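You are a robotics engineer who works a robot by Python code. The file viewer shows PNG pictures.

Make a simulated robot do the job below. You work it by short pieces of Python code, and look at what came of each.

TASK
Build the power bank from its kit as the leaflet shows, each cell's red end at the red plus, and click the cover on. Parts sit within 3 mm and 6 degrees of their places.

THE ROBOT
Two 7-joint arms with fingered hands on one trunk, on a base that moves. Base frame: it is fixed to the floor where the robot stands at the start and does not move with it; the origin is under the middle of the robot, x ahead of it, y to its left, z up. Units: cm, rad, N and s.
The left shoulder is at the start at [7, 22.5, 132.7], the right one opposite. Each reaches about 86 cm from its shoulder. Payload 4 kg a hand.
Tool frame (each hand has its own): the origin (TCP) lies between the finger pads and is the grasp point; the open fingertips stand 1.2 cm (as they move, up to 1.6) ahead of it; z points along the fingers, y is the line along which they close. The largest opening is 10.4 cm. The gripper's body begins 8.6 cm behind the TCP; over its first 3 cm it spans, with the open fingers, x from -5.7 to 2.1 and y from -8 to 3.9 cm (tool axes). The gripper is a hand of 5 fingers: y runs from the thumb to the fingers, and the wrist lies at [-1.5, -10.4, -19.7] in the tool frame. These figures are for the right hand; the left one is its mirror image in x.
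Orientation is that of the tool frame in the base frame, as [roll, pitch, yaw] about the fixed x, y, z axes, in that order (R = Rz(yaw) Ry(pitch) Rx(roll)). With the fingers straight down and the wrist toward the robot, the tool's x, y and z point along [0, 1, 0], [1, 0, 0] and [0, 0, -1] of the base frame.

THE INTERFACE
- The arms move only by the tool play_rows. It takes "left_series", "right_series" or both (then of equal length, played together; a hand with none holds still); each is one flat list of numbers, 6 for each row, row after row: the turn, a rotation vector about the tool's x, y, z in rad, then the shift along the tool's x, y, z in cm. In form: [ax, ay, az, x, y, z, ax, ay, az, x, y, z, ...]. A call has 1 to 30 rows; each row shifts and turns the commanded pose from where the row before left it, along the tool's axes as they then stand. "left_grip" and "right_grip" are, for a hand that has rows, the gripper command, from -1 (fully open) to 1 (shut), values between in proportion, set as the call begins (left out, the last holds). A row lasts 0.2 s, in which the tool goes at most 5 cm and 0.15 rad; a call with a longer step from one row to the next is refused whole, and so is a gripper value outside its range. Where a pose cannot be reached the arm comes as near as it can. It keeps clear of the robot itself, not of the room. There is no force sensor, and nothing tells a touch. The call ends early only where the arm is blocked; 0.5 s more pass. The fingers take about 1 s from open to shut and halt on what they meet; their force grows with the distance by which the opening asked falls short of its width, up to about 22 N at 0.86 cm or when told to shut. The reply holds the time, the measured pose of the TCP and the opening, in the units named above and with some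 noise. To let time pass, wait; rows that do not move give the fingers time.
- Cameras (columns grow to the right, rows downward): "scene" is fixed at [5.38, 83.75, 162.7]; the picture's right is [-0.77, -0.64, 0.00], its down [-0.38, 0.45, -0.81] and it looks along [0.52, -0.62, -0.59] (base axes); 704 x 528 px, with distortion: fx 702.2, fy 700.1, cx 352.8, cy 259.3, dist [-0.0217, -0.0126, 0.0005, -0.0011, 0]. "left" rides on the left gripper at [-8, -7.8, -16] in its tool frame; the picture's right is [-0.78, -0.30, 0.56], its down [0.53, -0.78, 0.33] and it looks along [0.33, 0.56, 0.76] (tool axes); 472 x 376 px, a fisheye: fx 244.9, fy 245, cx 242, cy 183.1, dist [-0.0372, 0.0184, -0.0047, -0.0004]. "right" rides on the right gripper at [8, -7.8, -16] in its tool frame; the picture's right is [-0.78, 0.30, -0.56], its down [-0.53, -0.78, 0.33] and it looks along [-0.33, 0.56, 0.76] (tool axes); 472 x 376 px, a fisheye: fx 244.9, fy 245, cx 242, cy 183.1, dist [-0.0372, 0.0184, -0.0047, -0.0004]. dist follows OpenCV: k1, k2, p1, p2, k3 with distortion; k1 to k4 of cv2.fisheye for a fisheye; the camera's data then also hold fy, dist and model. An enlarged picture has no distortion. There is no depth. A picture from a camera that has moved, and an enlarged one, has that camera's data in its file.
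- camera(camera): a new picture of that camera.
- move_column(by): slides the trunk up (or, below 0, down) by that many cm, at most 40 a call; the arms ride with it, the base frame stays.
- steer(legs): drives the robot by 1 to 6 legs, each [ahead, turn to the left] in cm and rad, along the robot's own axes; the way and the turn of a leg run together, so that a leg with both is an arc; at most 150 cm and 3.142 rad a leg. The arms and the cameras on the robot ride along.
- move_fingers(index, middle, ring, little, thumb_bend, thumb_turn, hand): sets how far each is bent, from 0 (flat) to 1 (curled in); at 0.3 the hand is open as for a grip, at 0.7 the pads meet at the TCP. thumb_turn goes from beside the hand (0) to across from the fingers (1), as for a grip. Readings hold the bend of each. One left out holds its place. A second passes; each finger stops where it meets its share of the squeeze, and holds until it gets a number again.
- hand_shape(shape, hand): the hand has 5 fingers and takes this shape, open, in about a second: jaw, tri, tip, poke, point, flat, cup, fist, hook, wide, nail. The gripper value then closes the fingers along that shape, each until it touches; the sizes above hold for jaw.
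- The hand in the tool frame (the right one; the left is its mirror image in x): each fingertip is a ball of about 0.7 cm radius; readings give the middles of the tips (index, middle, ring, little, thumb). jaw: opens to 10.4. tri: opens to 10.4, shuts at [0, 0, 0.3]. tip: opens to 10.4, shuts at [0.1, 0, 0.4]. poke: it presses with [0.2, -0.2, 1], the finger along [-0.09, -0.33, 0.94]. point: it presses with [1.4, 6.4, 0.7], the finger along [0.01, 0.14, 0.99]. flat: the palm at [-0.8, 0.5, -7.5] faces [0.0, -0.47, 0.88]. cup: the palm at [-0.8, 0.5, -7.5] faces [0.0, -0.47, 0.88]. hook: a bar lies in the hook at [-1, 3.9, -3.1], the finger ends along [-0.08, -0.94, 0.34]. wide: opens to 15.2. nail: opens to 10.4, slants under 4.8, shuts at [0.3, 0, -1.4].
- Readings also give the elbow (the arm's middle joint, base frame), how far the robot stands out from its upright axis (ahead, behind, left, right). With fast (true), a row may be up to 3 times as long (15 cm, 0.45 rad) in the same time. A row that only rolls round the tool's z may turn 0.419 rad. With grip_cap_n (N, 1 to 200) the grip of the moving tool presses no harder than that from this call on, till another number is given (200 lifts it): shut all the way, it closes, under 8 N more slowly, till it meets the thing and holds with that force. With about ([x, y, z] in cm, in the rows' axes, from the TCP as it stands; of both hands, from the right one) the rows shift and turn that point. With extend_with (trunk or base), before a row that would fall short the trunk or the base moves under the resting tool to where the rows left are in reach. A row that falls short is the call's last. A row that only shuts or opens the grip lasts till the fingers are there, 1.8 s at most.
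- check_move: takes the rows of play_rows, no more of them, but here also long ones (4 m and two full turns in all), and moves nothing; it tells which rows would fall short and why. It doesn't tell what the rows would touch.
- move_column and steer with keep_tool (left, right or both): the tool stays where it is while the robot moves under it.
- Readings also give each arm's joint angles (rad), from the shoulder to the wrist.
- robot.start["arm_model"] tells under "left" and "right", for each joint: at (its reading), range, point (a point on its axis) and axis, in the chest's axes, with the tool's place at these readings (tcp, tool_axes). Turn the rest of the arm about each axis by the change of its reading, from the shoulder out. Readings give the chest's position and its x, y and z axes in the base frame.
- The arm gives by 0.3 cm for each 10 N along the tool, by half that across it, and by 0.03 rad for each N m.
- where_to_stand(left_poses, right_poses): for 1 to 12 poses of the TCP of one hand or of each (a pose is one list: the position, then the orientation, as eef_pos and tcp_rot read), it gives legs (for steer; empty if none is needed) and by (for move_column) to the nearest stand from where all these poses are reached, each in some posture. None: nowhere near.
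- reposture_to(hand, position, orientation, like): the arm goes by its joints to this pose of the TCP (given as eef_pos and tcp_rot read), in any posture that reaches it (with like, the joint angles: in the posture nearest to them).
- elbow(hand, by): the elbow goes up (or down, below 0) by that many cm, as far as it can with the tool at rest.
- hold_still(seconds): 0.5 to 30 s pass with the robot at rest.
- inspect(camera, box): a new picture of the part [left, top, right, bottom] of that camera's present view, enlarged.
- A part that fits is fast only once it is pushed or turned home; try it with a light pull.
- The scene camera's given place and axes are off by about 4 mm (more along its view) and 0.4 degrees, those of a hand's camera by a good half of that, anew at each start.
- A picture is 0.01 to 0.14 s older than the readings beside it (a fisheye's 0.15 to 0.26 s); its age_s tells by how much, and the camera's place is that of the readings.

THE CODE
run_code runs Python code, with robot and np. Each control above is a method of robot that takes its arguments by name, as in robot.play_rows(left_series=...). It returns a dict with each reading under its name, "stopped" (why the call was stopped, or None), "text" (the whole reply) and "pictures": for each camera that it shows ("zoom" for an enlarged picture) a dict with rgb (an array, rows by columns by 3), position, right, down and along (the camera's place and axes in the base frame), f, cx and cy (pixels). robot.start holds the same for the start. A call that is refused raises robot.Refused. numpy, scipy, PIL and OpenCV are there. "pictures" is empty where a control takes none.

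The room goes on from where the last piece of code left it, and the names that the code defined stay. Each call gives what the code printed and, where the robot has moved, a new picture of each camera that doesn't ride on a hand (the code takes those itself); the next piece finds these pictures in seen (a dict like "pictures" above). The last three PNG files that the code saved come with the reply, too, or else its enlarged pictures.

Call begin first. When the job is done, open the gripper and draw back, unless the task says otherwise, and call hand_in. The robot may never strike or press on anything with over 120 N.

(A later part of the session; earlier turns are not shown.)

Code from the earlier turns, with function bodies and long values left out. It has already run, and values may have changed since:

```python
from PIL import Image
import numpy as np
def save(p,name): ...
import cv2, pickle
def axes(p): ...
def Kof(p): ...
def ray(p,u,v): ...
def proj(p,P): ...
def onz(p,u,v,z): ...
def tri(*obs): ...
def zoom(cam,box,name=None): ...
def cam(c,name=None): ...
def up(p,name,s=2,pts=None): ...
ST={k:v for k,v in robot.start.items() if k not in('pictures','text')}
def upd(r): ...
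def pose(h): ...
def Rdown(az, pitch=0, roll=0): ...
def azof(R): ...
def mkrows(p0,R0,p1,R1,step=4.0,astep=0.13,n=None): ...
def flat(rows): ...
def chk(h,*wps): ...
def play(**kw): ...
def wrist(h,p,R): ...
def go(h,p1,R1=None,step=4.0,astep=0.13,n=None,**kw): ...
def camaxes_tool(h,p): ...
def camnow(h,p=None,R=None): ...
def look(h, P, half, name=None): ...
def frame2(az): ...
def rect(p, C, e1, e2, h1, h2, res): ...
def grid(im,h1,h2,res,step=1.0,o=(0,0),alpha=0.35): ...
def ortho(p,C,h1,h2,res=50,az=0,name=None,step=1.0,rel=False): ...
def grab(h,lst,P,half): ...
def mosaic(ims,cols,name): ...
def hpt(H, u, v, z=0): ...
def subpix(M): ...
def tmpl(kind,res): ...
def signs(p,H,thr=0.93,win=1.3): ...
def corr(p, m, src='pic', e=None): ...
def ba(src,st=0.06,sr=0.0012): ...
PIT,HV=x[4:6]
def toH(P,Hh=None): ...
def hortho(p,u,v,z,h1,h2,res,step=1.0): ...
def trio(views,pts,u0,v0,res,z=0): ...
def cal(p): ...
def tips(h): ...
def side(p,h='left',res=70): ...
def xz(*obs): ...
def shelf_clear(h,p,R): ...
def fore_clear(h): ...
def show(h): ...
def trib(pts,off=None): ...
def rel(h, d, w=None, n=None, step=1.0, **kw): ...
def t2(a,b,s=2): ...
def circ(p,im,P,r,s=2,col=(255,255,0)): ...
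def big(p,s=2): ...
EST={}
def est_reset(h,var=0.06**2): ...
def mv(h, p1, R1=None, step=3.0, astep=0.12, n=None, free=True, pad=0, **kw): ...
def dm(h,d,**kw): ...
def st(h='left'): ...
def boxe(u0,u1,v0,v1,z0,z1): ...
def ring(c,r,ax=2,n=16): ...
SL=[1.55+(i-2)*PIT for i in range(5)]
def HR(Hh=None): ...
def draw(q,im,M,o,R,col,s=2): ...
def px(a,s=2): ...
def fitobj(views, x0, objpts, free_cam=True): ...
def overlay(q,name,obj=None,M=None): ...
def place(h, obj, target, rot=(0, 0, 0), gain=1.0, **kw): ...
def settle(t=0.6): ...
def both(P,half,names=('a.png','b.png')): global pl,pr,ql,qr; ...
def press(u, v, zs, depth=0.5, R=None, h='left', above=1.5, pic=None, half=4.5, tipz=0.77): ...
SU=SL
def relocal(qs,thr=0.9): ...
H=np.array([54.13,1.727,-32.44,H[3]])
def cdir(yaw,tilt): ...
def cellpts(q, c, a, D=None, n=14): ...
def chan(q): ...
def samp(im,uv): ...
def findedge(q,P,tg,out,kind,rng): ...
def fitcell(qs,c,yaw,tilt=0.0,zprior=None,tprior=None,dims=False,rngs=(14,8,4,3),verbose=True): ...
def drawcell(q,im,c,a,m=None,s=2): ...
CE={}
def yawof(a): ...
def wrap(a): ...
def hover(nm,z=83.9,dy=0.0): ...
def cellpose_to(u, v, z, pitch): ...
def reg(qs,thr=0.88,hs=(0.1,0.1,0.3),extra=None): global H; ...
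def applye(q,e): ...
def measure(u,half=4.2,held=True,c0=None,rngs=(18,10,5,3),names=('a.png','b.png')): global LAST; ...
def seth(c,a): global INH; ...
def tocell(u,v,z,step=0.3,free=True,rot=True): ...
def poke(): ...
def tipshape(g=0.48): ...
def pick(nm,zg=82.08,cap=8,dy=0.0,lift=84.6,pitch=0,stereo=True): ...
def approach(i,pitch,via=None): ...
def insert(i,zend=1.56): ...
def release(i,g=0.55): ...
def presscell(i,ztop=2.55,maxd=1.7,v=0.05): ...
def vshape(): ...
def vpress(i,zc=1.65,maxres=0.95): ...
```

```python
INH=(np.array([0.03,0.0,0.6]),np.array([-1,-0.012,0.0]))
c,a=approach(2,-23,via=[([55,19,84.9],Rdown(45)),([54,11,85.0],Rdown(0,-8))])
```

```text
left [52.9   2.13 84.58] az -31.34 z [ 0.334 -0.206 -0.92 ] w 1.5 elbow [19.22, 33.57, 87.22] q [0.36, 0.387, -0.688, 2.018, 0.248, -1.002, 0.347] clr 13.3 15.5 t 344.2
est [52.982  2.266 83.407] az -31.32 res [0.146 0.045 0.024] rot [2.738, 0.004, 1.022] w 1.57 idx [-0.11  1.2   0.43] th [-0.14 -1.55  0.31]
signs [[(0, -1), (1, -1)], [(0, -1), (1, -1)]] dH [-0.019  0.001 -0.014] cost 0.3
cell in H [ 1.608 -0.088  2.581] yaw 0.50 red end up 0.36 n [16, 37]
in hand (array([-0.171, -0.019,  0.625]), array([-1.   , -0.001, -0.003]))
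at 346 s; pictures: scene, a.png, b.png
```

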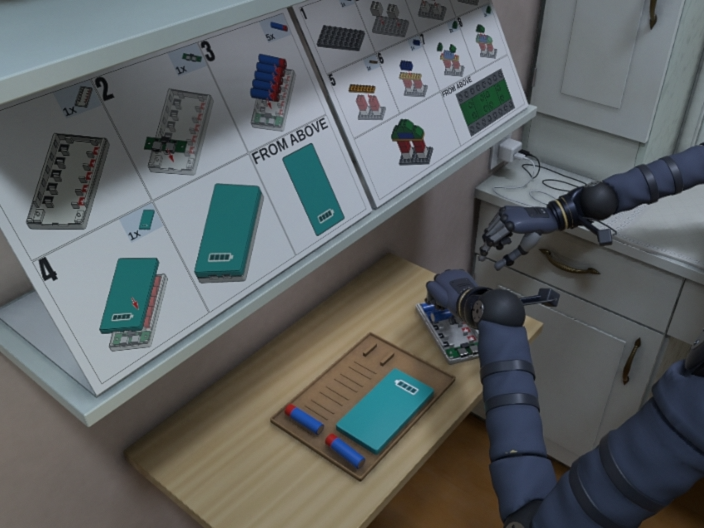

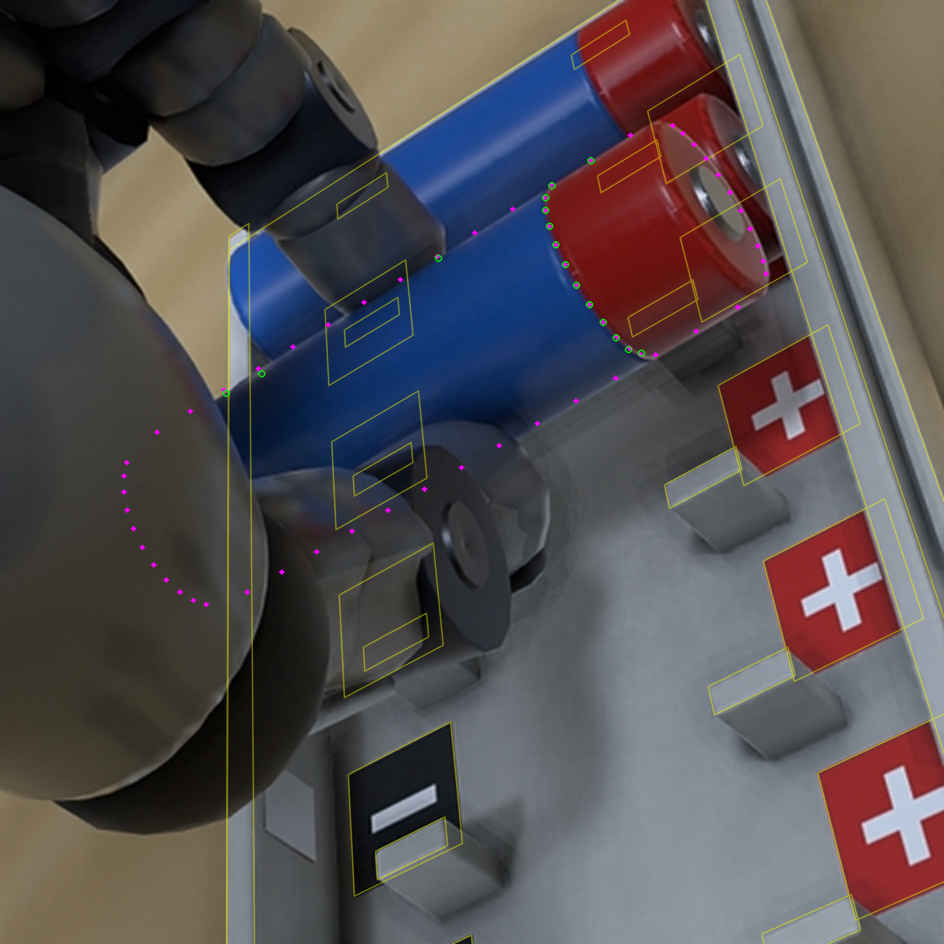

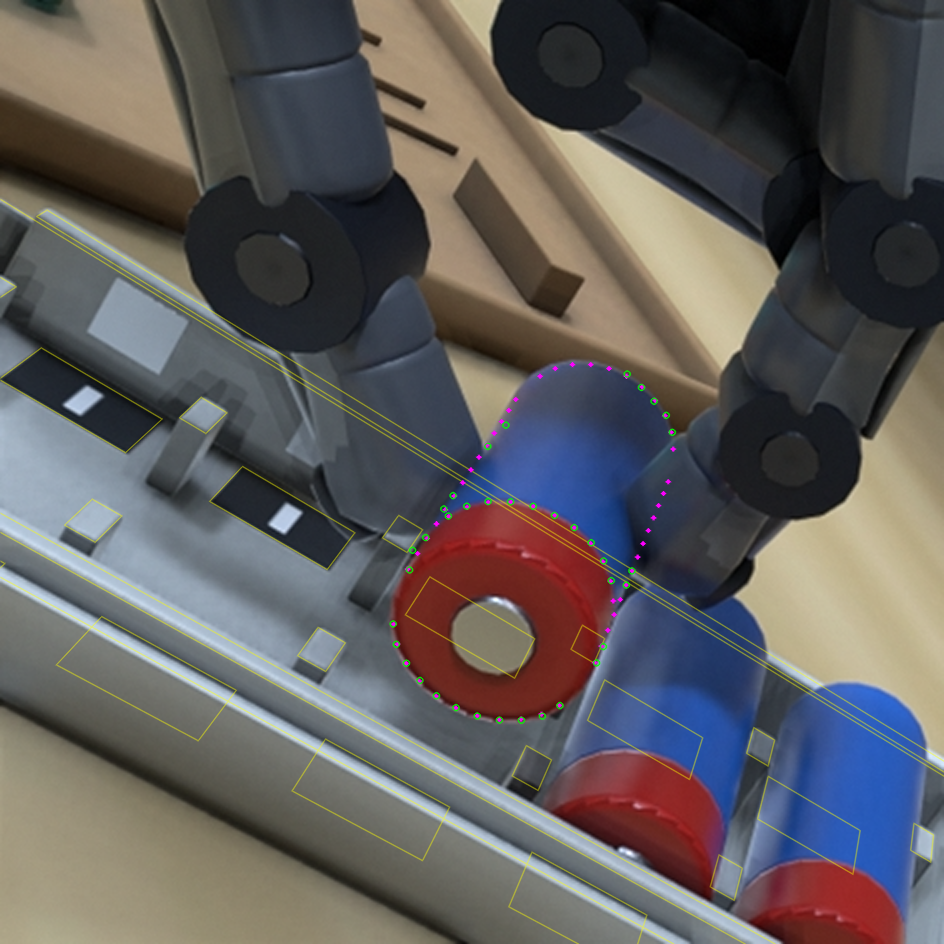

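```python
def signs(p,H,thr=0.93,win=1.3):
    res=50; e1,e2=frame2(H[2]); out=[]
    for i,u in enumerate(SU):
        for kind,v in((1,-HV),(-1,HV)):
            C=hpt(H,u,v); im=rect(p,C,e1,e2,win,win,res)[...,1].astype(np.float32)
            T=tmpl(kind,res); cy=(T.shape[0]-1)/2
            if kind>0: T=T[:int(cy+0.3*res)]
            M=cv2.matchTemplate(im,T,cv2.TM_CCOEFF_NORMED); x,y,s=subpix(M)
            if s>thr:
                P=C+((x+(T.shape[1]-1)/2)/res-win)*e1+(win-(y+cy)/res)*e2
                out.append((i,kind,proj(p,P)[0],round(float(s),3)))
    return out
if insert(2):
    ch=toH(LAST['c'])
    if ch[2]<1.85 and abs(LAST['a'][2])<0.04: c,a=release(2)
```

```text
est [53.006  2.414 83.076] az -31.32 res [ 0.104 -0.074  0.024] rot [2.738, 0.004, 1.022] w 1.57 idx [-0.11  1.2   0.43] th [-0.14 -1.55  0.31]
signs [[(0, 1), (0, -1), (1, 1), (1, -1), (2, 1)], [(0, -1)]] dH [ 0.033 -0.021 -0.041] cost 1.2
cell in H [ 1.498 -0.027  2.22 ] yaw 0.89 red end up 0.13 n [13, 37]
in hand (array([-0.249, -0.044,  0.648]), array([-1.   ,  0.003,  0.003]))
est [53.091  2.452 83.075] az -31.32 res [-0.071 -0.042 -0.005] rot [2.738, 0.004, 1.022] w 1.57 idx [-0.11  1.2   0.43] th [-0.14 -1.55  0.31]
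signs [[(0, 1), (0, -1), (1, 1), (1, -1), (2, 1)], [(0, -1), (1, -1)]] dH [ 0.012  0.039 -0.047] cost 1.1
cell in H [1.558 0.087 2.193] yaw 0.87 red end up 0.10 n [13, 37]
in hand (array([-0.174, -0.056,  0.672]), array([-1.   ,  0.001,  0.003]))
est [53.064  2.424 82.443] az -31.32 res [-0.024  0.036  0.017] rot [2.737, 0.004, 1.022] w 1.58 idx [-0.11  1.2   0.43] th [-0.13 -1.42  0.34]
signs [[(0, 1), (0, -1), (1, 1)], [(0, -1)]] dH [-0.032  0.03  -0.019] cost 0.6
cell in H [1.568 0.059 1.644] yaw 0.08 red end up 0.20 n [13, 30]
est [53.064  2.424 82.443] az -31.32 res [-0.024  0.036  0.017] rot [2.738, 0.004, 1.022] w 2.54 idx [-0.02  1.87  0.41] th [ 0.   -1.87  0.23]
est [53.028  2.497 85.196] az -31.24 res [-0.126  0.148  0.034] rot [2.74, 0.005, 1.024] w 2.54 idx [-0.02  1.87  0.41] th [ 0.   -1.87  0.23]
signs [[(0, 1), (0, -1), (1, 1), (1, -1)], [(0, -1), (1, -1)]] dH [0.004 0.049 0.049] cost 0.8
cell in H [1.538 0.047 1.656] yaw -0.09 red end up -0.67 n [15, 44]
at 359 s; pictures: scene, a.png, b.png
```

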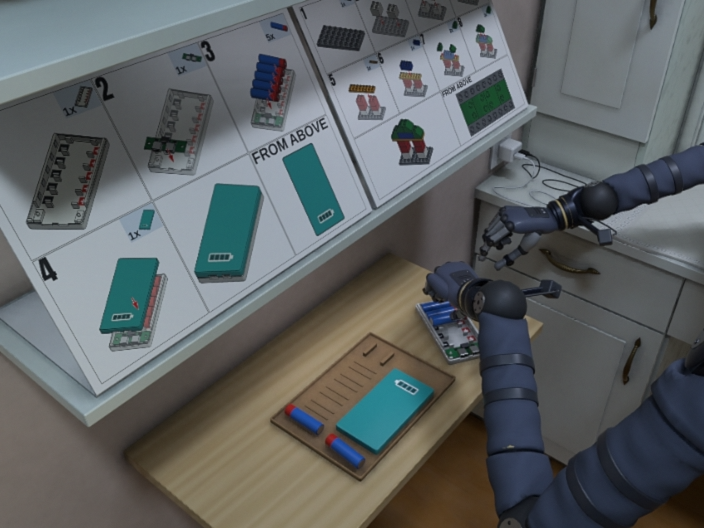

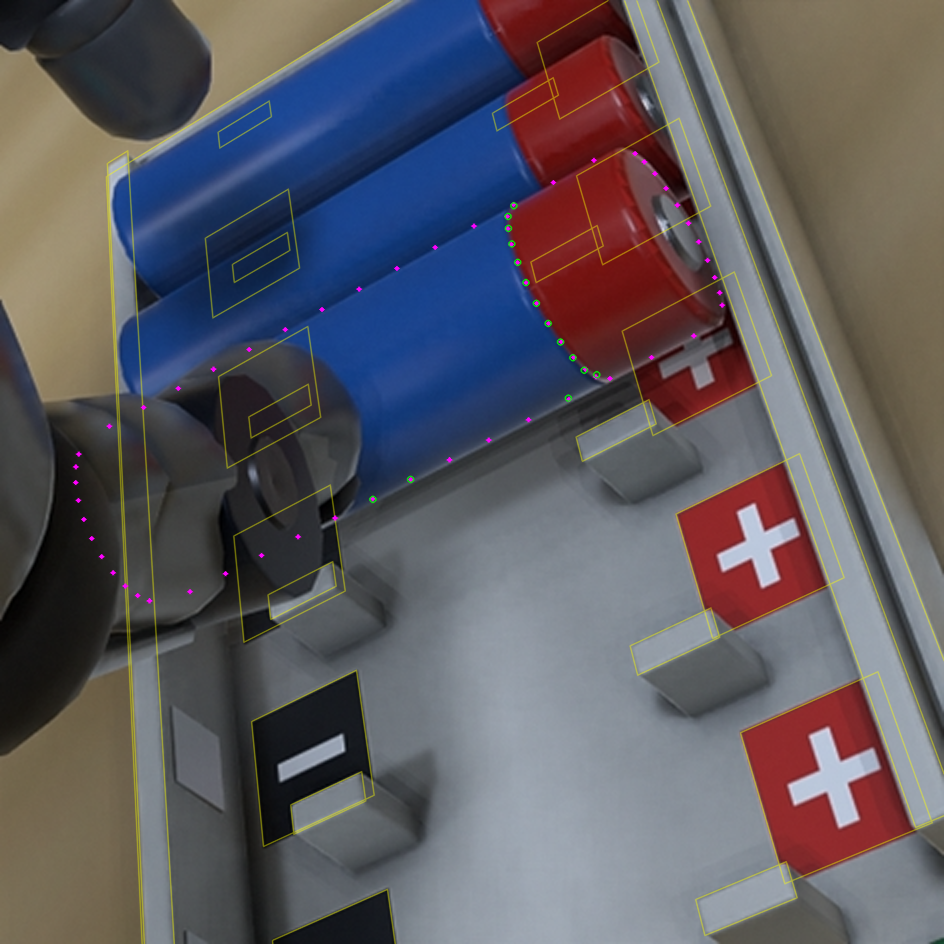

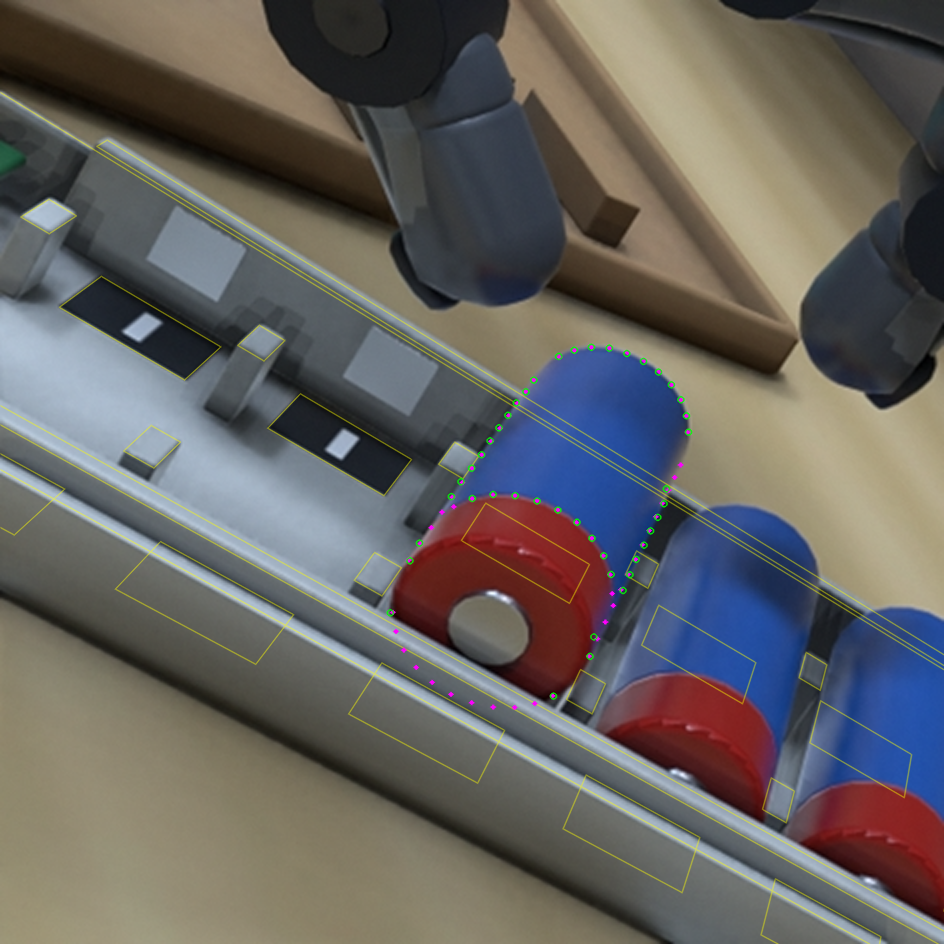

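```python
def vpress(i,zc=1.65,maxres=0.95,du=0.12):
    R=Rdown(H[2]); f=np.array(ST['left_fingertips']); mid=(f[0]+f[4])/2
    def tgt(z): return hpt(H,SL[i]+du,0.05,z+1.45)-R@mid
    mv('left',tgt(zc+1.2),R,step=1.0,pad=2); mv('left',tgt(zc+0.3),R,step=0.3,pad=1)
    for z in np.arange(zc-0.3,-0.35,-0.25):
        r=mv('left',tgt(z),R,step=0.25,free=False,pad=1)
        T=tips('left'); res=toH(pose('left')[0])-toH(tgt(z)); a,b=toH(T[0]),toH(T[4])
        print('  z %.2f'%z,'res',res,'idx',a,'th',b)
        if r.get('stopped') or res[2]>maxres: break
        if (a[2]+b[2])/2<2.25 and res[2]>0.55: break
    settle(0.5)
    mv('left',tgt(zc+1.5),R,step=0.5,pad=1)
vshape(); vpress(2,1.65)
c,a=measure(SL[2],c0=hpt(H,SL[2],0.05,0.95),rngs=(16,10,5,3)); print(H)
```

```text
est [53.028  2.497 85.196] az -31.24 res [-0.126  0.148  0.034] rot [2.74, 0.003, 1.025] w 0.28 idx [-0.14  0.8   0.44] th [ 0.   -0.91  0.26]
  z 1.35 res [-0.002 -0.036  0.137] idx [ 2.523 -0.054  2.847] th [0.813 0.086 3.025]
  z 1.10 res [ 0.102 -0.089  0.317] idx [ 2.627 -0.107  2.777] th [0.787 0.063 2.925]
  z 0.85 res [0.091 0.023 0.367] idx [2.497 0.077 2.589] th [1.066 0.084 2.843]
  z 0.60 res [0.053 0.046 0.617] idx [ 2.419 -0.051  2.738] th [1.028 0.107 2.843]
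  z 0.35 res [ 0.064 -0.16   0.457] idx [ 2.501 -0.166  2.199] th [ 0.98  -0.068  2.293]
  z 0.10 res [ 0.093 -0.094  0.527] idx [ 2.421 -0.182  2.029] th [ 1.01  -0.002  2.111]
  z -0.15 res [0.016 0.011 0.717] idx [2.332 0.032 2.079] th [1.021 0.09  2.174]
signs [[(0, 1), (0, -1), (1, 1), (1, -1)], [(0, -1), (1, -1)]] dH [ 0.014 -0.092  0.026] cost 1.0
cell in H [1.554 0.055 0.887] yaw -0.87 red end up -0.05 n [34, 39]
[ 51.8     2.933 -32.09   80.243]
at 377 s; pictures: scene, a.png, b.png
```

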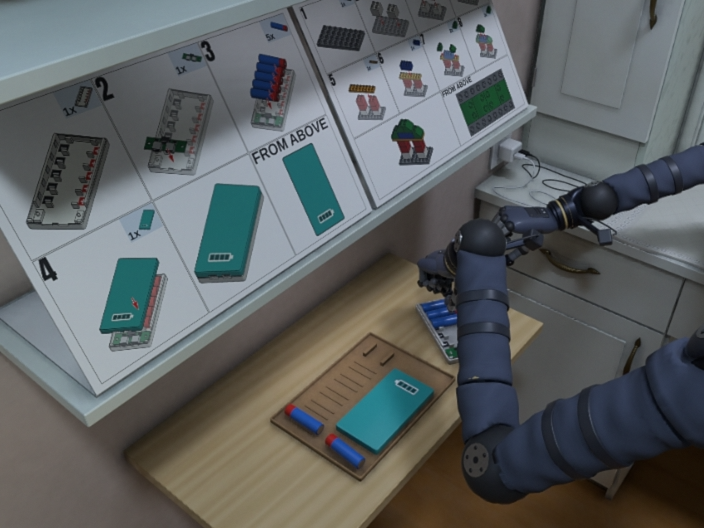

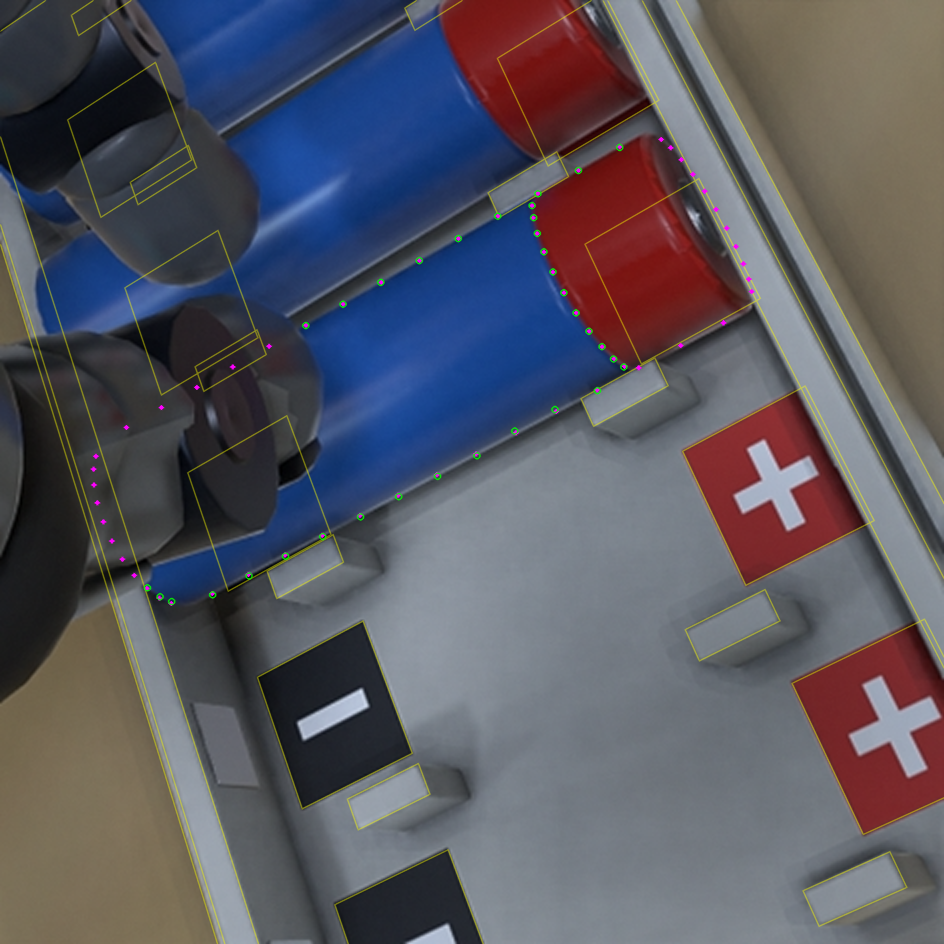

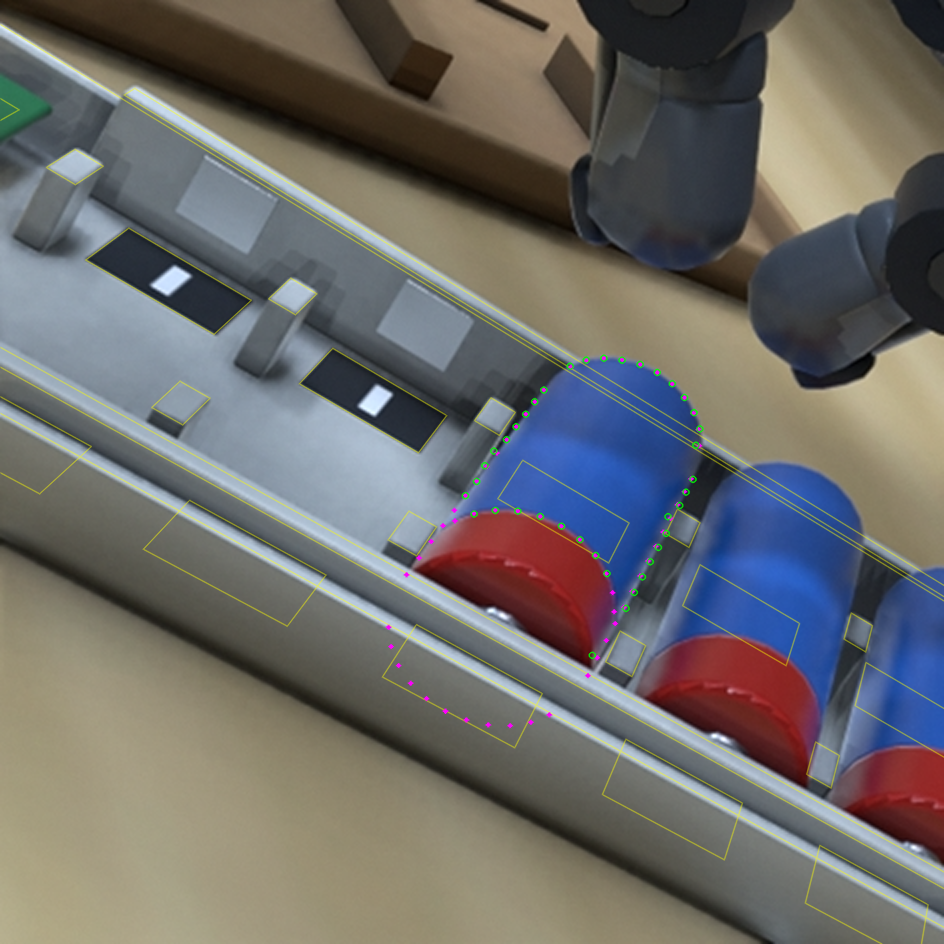

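```python
mv('left',EST['left']['p']+[0,0,0.8],step=1); play(left_series=[0]*6,left_grip=0.54)
print(chk('left',([52,20,85],Rdown(10)),([50,33,84.8],Rdown(50)),([48.5,35.3,84],Rdown(86.5,-7)),([48.5,35.3,81.8],Rdown(86.5,-7))))
for P,az,pi in(([52,20,85],10,0),([50,33,84.8],50,-4),([48.5,35.3,84.2],86.5,-7)):
    r=mv('left',P,Rdown(az,pi),step=3); show('left')
    if r.get('stopped') or fore_clear('left')<1: break
else:
    settle(); c,a=CE['C2']; q=cal(look('left',c,5.0)); c,a,M=fitcell([q],c,yawof(a),zprior=(81.3,0.005),tprior=(0,0.1),rngs=(25,14,8,4,3))
    im=big(q); drawcell(q,im,c,a,M[0]); Image.fromarray(im).save('a.png'); ortho(q,[48.5,35,81.55],4,3.5,100,name='b.png',step=0.5)
```

```text
every row is in reach
left fingertips at the last pose, as now bent (base frame): [[48.6, 37.1, 81.6], [47.6, 34.4, 86.4], [45.9, 34.1, 87.2], [44.8, 33.8, 87.9], [48.4, 33.3, 81.3]]
left [51.97 20.03 85.22] az 9.98 z [ 0.     0.002 -1.   ] w 2.34 elbow [20.99, 37.34, 89.7] q [0.435, 0.496, -0.485, 2.07, 0.236, -1.696, 0.759] clr 7.8 10.1 t 380.3
left [49.83 32.91 84.69] az 50.08 z [ 0.044  0.054 -0.998] w 2.34 elbow [17.57, 39.14, 89.2] q [0.318, 0.545, -0.316, 2.068, -0.045, -1.906, 1.129] clr 8.6 11.2 t 382.0
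left [48.59 35.37 84.03] az 86.43 z [ 0.01   0.117 -0.993] w 2.34 elbow [20.05, 24.09, 85.24] q [0.353, 0.049, -0.03, 1.866, -0.799, -2.014, 1.087] clr 5.5 8.5 t 383.6
cell [48.485 35.329 81.301] yaw -3.84 tilt 0.01 [] n [33] med px 0.08
at 384 s; pictures: scene, a.png, b.png
```

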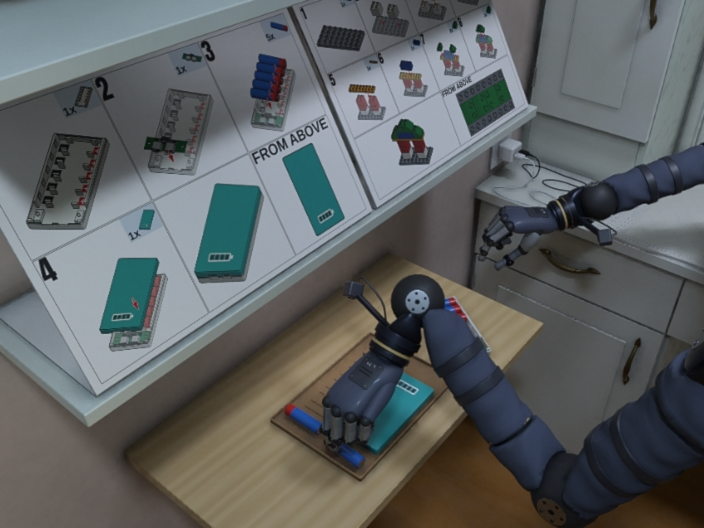

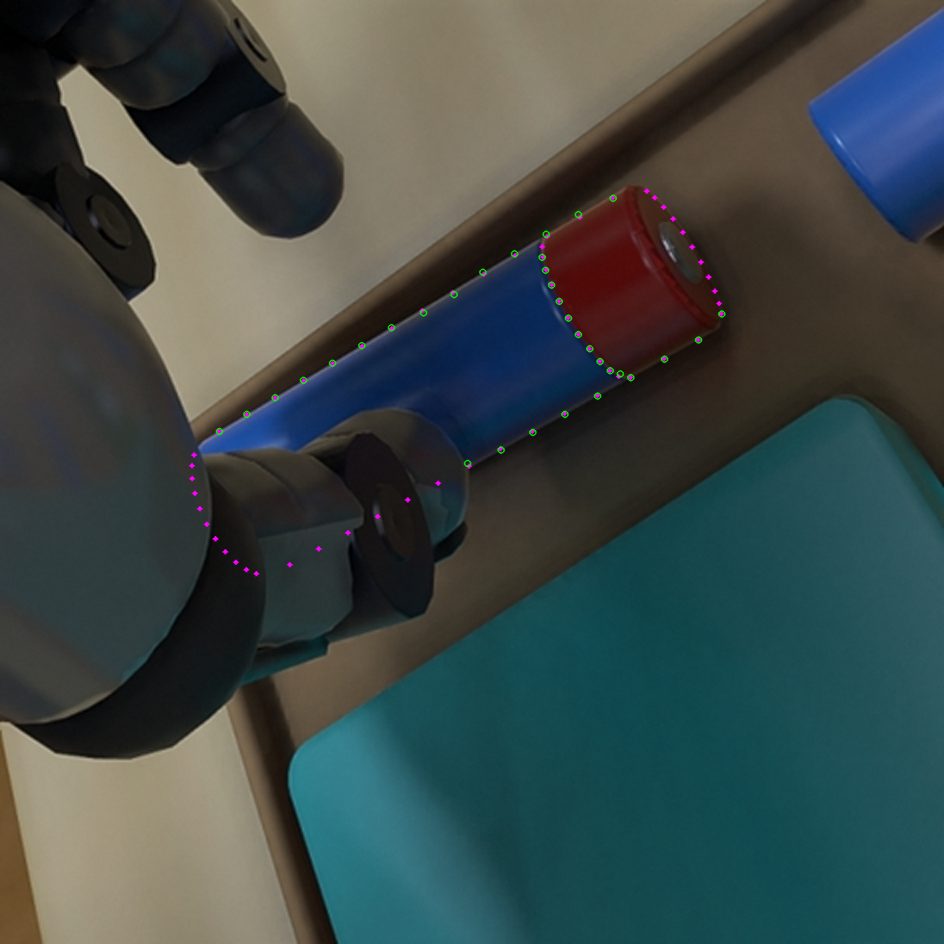

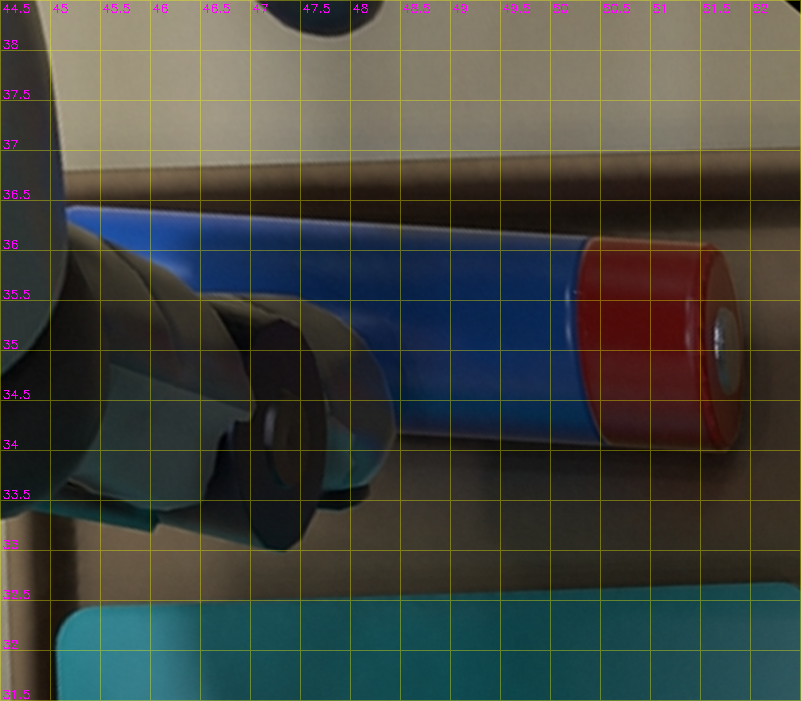

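```python
CE['C2']=(np.array([48.48,35.31,81.3]),cdir(np.radians(-3.7),0))
pick('C2',zg=81.85,cap=7,pitch=-7,dy=0.2,lift=84.5,stereo=False); show('left')
```

```text
est [48.545 35.519 81.88 ] az 86.24 res [0.082 0.241 0.03 ] rot [3.016, -0.005, 3.075] w 2.35 idx [-0.04  1.83  0.32] th [-0.03 -2.06  0.31]
est [48.545 35.519 81.88 ] az 86.24 res [0.082 0.241 0.03 ] rot [3.016, -0.005, 3.075] w 1.54 idx [-0.1   1.29  0.39] th [ 0.01 -1.46  0.33]
est [48.563 35.426 84.471] az 86.31 res [ 0.172 -0.049 -0.11 ] rot [3.022, 0.0, 3.077] w 1.63 idx [-0.1   1.29  0.39] th [-0.15 -1.56  0.23]
cell [48.436 35.321 83.923] yaw -3.33 tilt 0.89 [] n [21] med px 0.15
in hand (array([ 0.12 , -0.179,  0.531]), array([-1.   ,  0.008, -0.014]))
left [48.4  35.46 84.48] az 86.30 z [ 0.008  0.119 -0.993] w 1.63 elbow [20.29, 24.04, 85.3] q [0.356, 0.047, -0.028, 1.873, -0.808, -2.016, 1.073] clr 5.3 8.3 t 390.7
at 391 s; pictures: scene, a.png
```

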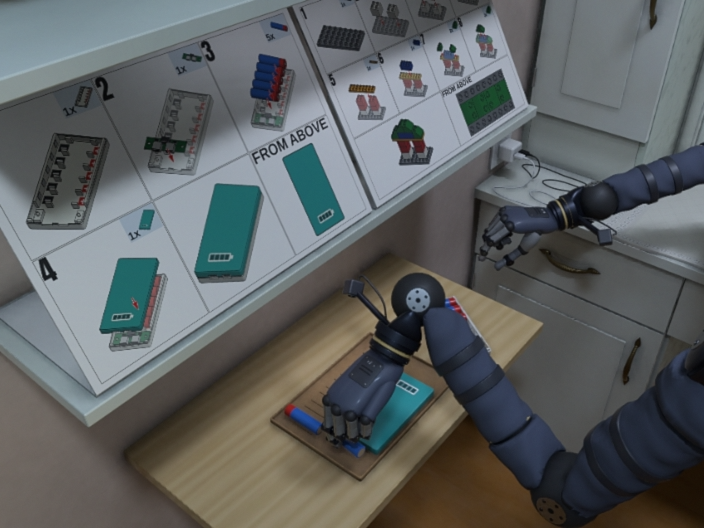

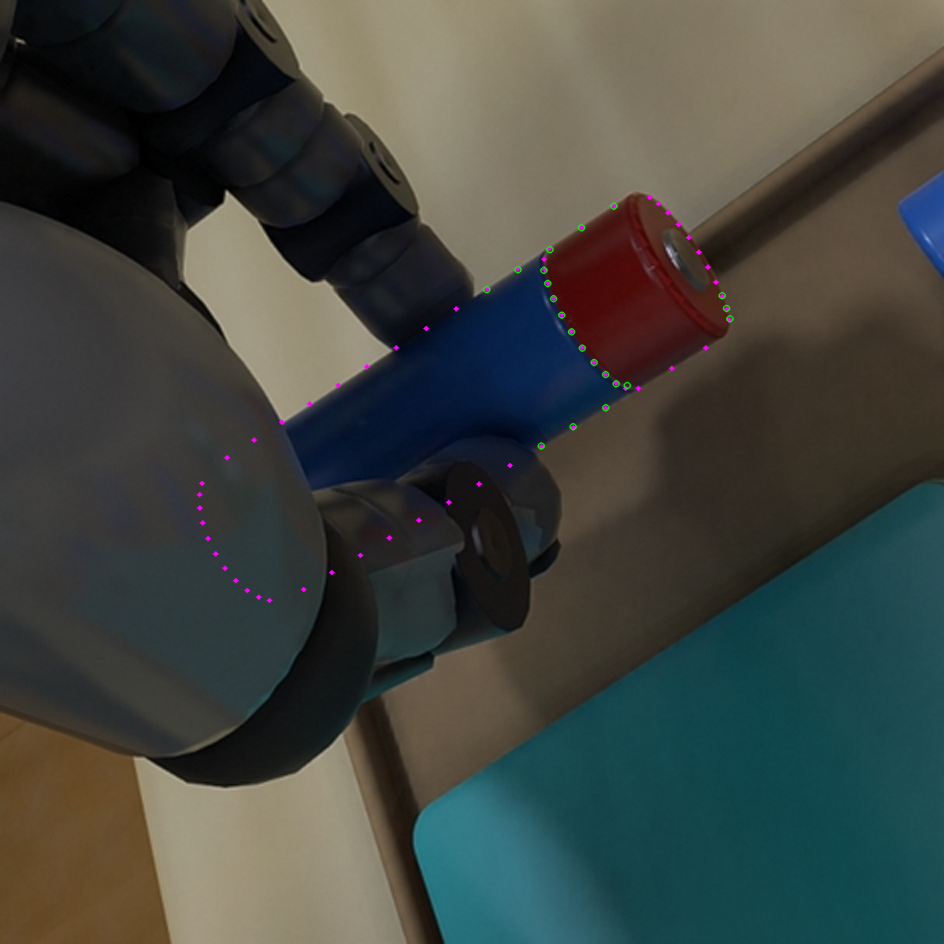

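```python
INH=(np.array([0.0,-0.08,0.58]),np.array([-1,0.0,0.0]))
c,a=approach(1,-22,via=[([50,28,85.2],Rdown(45,-5)),([51,14,85.2],Rdown(0,-10))])
def seatcheck(i):
    qs=[applye(q,e) for q,e in zip(LAST['wide'],LAST['es'])]
    c,a,M=fitcell(qs,hpt(H,SL[i],0.05,0.89),H[2]-90,rngs=(4,3,2),tprior=(0,0.3),verbose=False); print('seated',i,toH(c)-[SL[i],0.05,0.89],[len(m) for m in M])
seatcheck(2);seatcheck(3)
```

```text
left [50.97  3.47 84.74] az -32.03 z [ 0.323 -0.192 -0.927] w 1.64 elbow [16.35, 32.44, 85.72] q [0.253, 0.337, -0.571, 2.091, 0.271, -1.068, 0.209] clr 14.4 16.7 t 396.8
est [51.222  3.449 83.378] az -32.18 res [ 0.167  0.096 -0.071] rot [2.76, 0.002, 1.007] w 1.64 idx [-0.1   1.29  0.39] th [-0.15 -1.56  0.23]
signs [[(0, 1), (0, -1), (1, 1)], [(0, -1)]] dH [ 0.04   0.045 -0.11 ] cost 0.5
cell in H [-0.68  -0.004  2.508] yaw -0.45 red end up 0.96 n [14, 41]
in hand (array([-0.072, -0.146,  0.616]), array([-1.   , -0.001, -0.017]))
seated 2 [ 0.047 -0.05  -0.001] [15, 34]
seated 3 [ 0.026  0.016 -0.011] [17, 40]
at 398 s; pictures: scene, a.png, b.png
```

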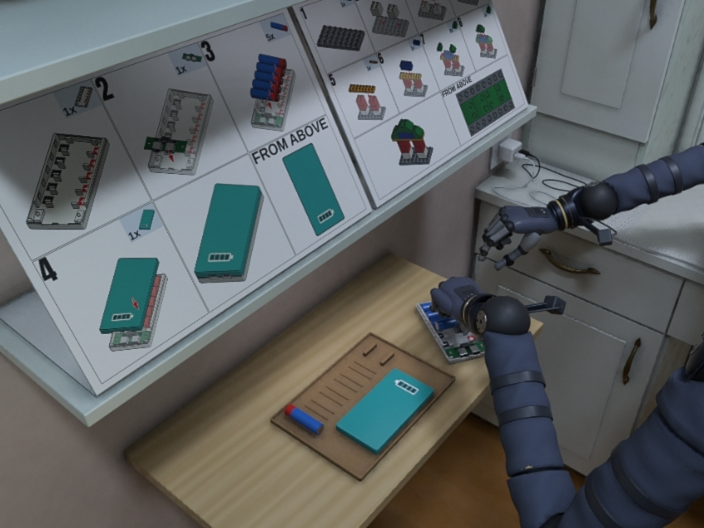

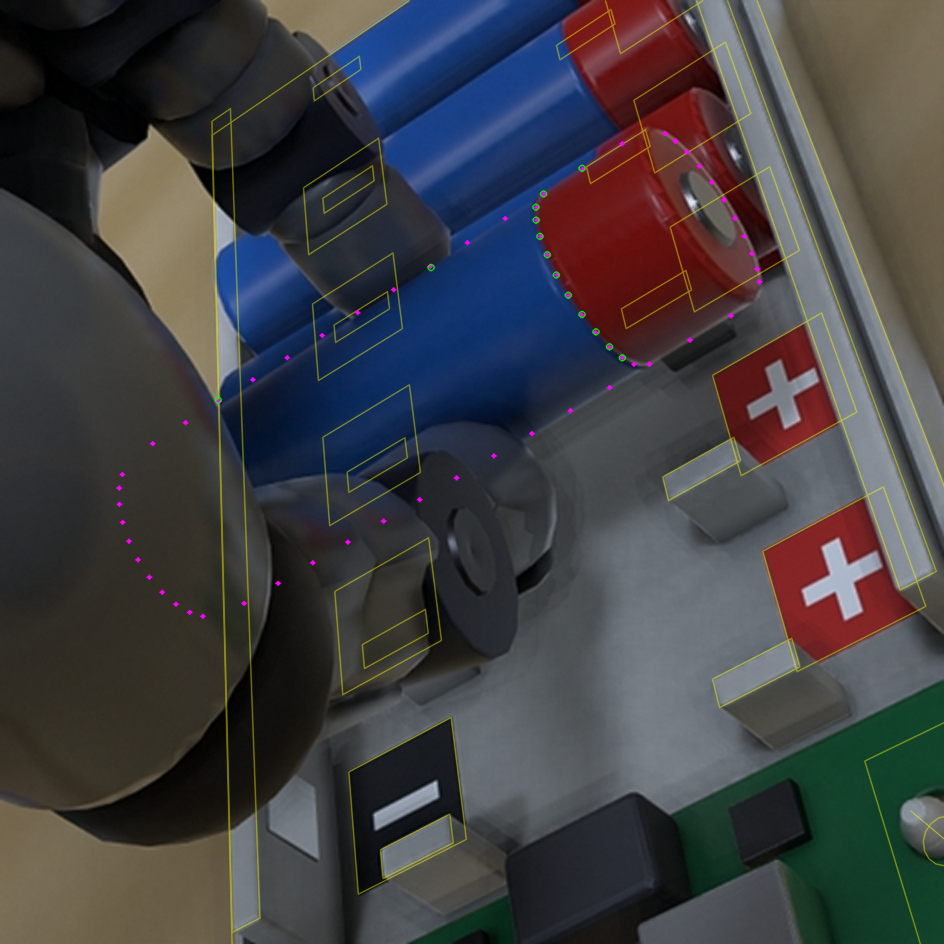

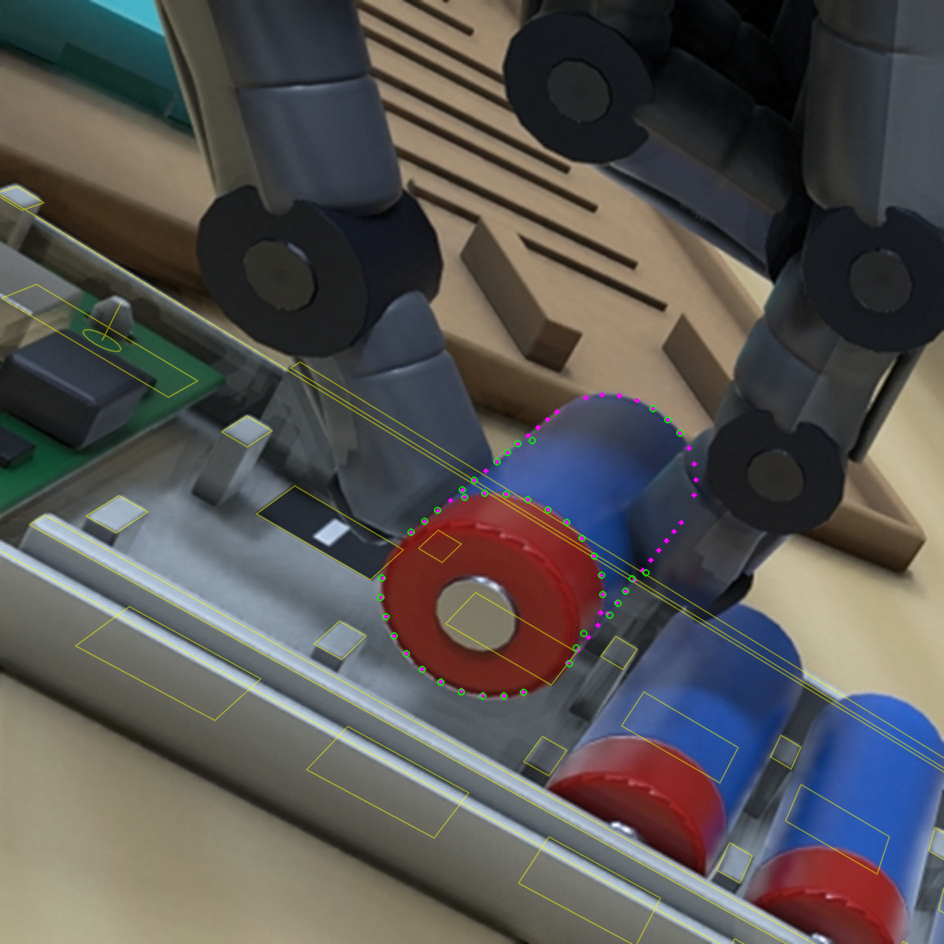

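```python
ER=LAST['es'][1].copy()
def cornerpic(): return look('right',CORN,2.2)
CORN=hpt(H,-6.3,-3.0,0.7); CREF=cornerpic()
def moved():
    g=lambda p: cv2.cvtColor(np.asarray(p['rgb']).astype(np.uint8),cv2.COLOR_RGB2GRAY).astype(np.float32)
    a,b=g(CREF),g(cornerpic()); T=a[140:330,140:330]; x,y,s=subpix(cv2.matchTemplate(b,T,cv2.TM_CCOEFF_NORMED))
    k=np.linalg.norm(CORN-CREF['position'])/CREF['f']; return np.array([x-140,y-140])*k,s
_reg=reg
def reg(qs,thr=0.88,hs=None,extra=None):
    if hs is not None: return _reg(qs,thr,hs,extra)
    d,s=moved(); print('housing shift in right view (cm)',d,'score %.2f'%s)
    e=_reg(qs[:1],thr,(1e-4,1e-4,1e-3),extra)
    return [e[0],ER]
if insert(1):
    ch=toH(LAST['c'])
    if ch[2]<1.85 and abs(LAST['a'][2])<0.04: c,a=release(1)
```

```text
est [51.264  3.486 83.119] az -32.18 res [-0.144  0.004 -0.049] rot [2.76, 0.002, 1.007] w 1.53 idx [-0.1   1.29  0.39] th [-0.17 -1.49  0.38]
housing shift in right view (cm) [ 0.004 -0.002] score 1.00
signs [[(0, 1), (0, -1), (1, 1)]] dH [-0.  0. -0.] cost 0.6
cell in H [-0.65   0.017  2.261] yaw -0.81 red end up 0.85 n [15, 36]
in hand (array([-0.105, -0.129,  0.611]), array([-1.   , -0.008, -0.018]))
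est [51.27   3.521 82.418] az -32.18 res [-0.01  -0.091  0.072] rot [2.756, 0.001, 1.006] w 1.53 idx [-0.1   1.29  0.39] th [-0.17 -1.49  0.38]
housing shift in right view (cm) [0.129 0.04 ] score 0.98
signs [[(0, 1), (0, -1)]] dH [ 0.  0. -0.] cost 1.5
cell in H [-0.581  0.049  1.686] yaw 0.22 red end up -4.08 n [13, 28]
at 402 s; pictures: scene, a.png, b.png
```

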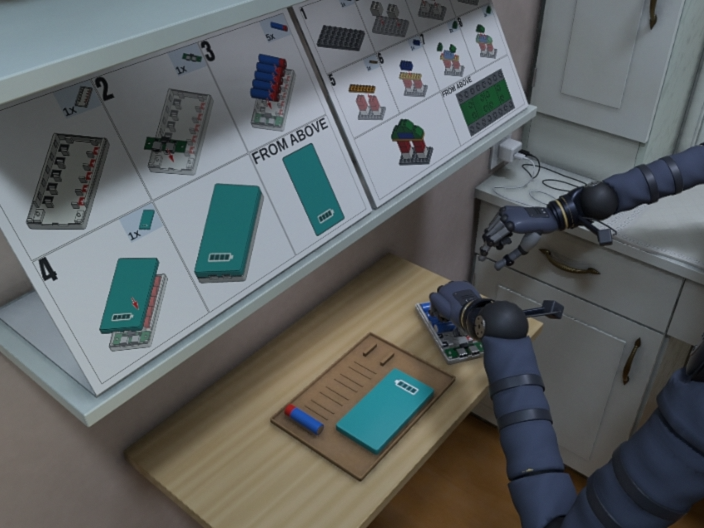

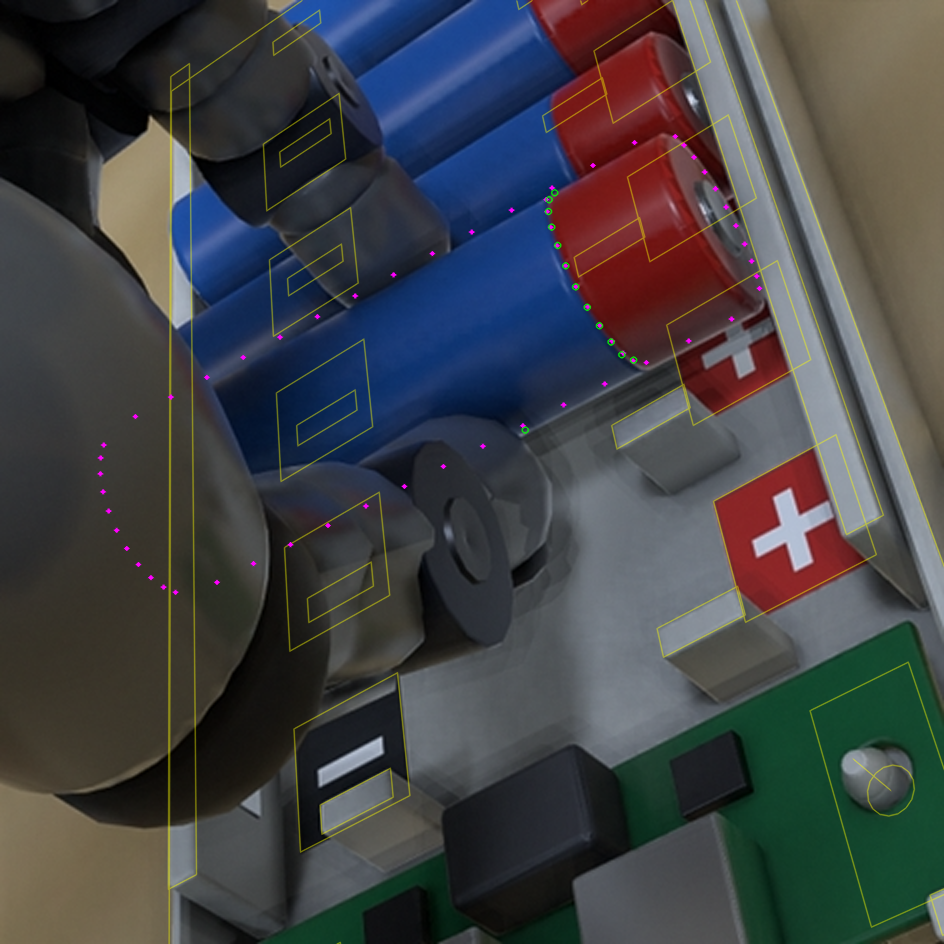

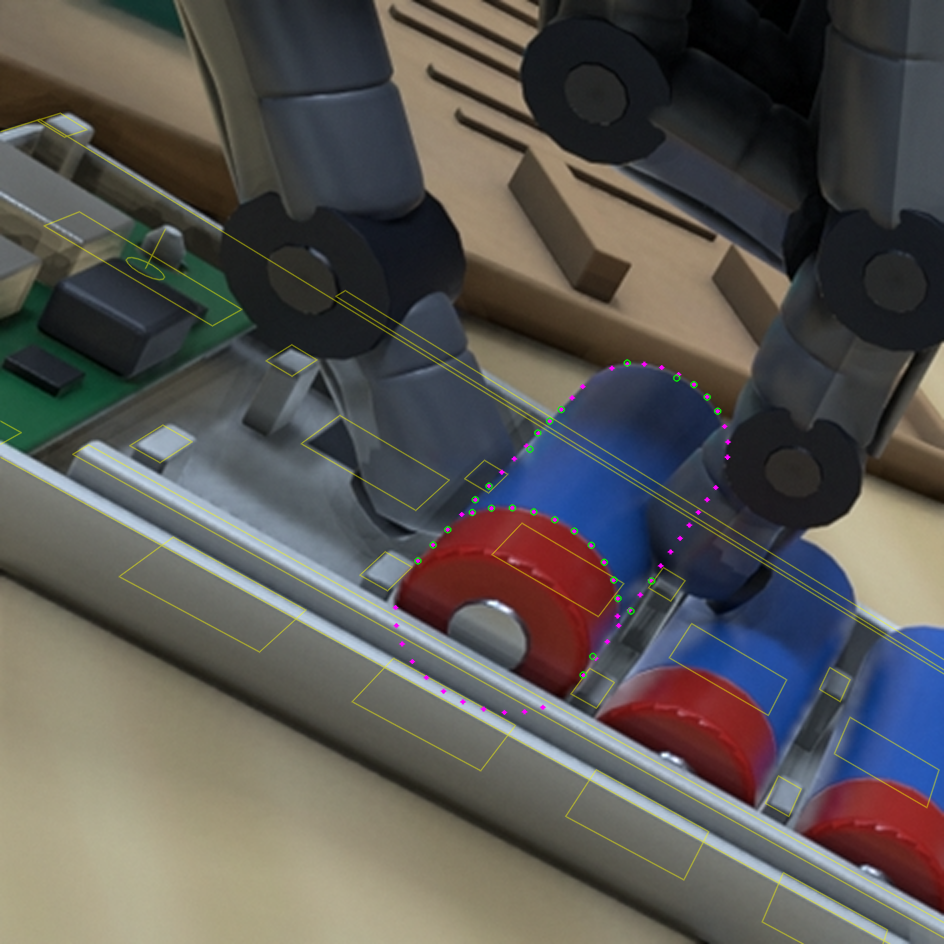

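```python
up(look('scene',hpt(H,SL[1],2,1.4),5),'a.png',1)
up(look('right',hpt(H,SL[1],2,1.6),2.6),'b.png')
wide=[cal(look(h,hpt(H,-2,0,0),6.5)) for h in('left','right')]
up(wide[1],'c.png')
```

```text
at 402 s; pictures: a.png, b.png, c.png
```

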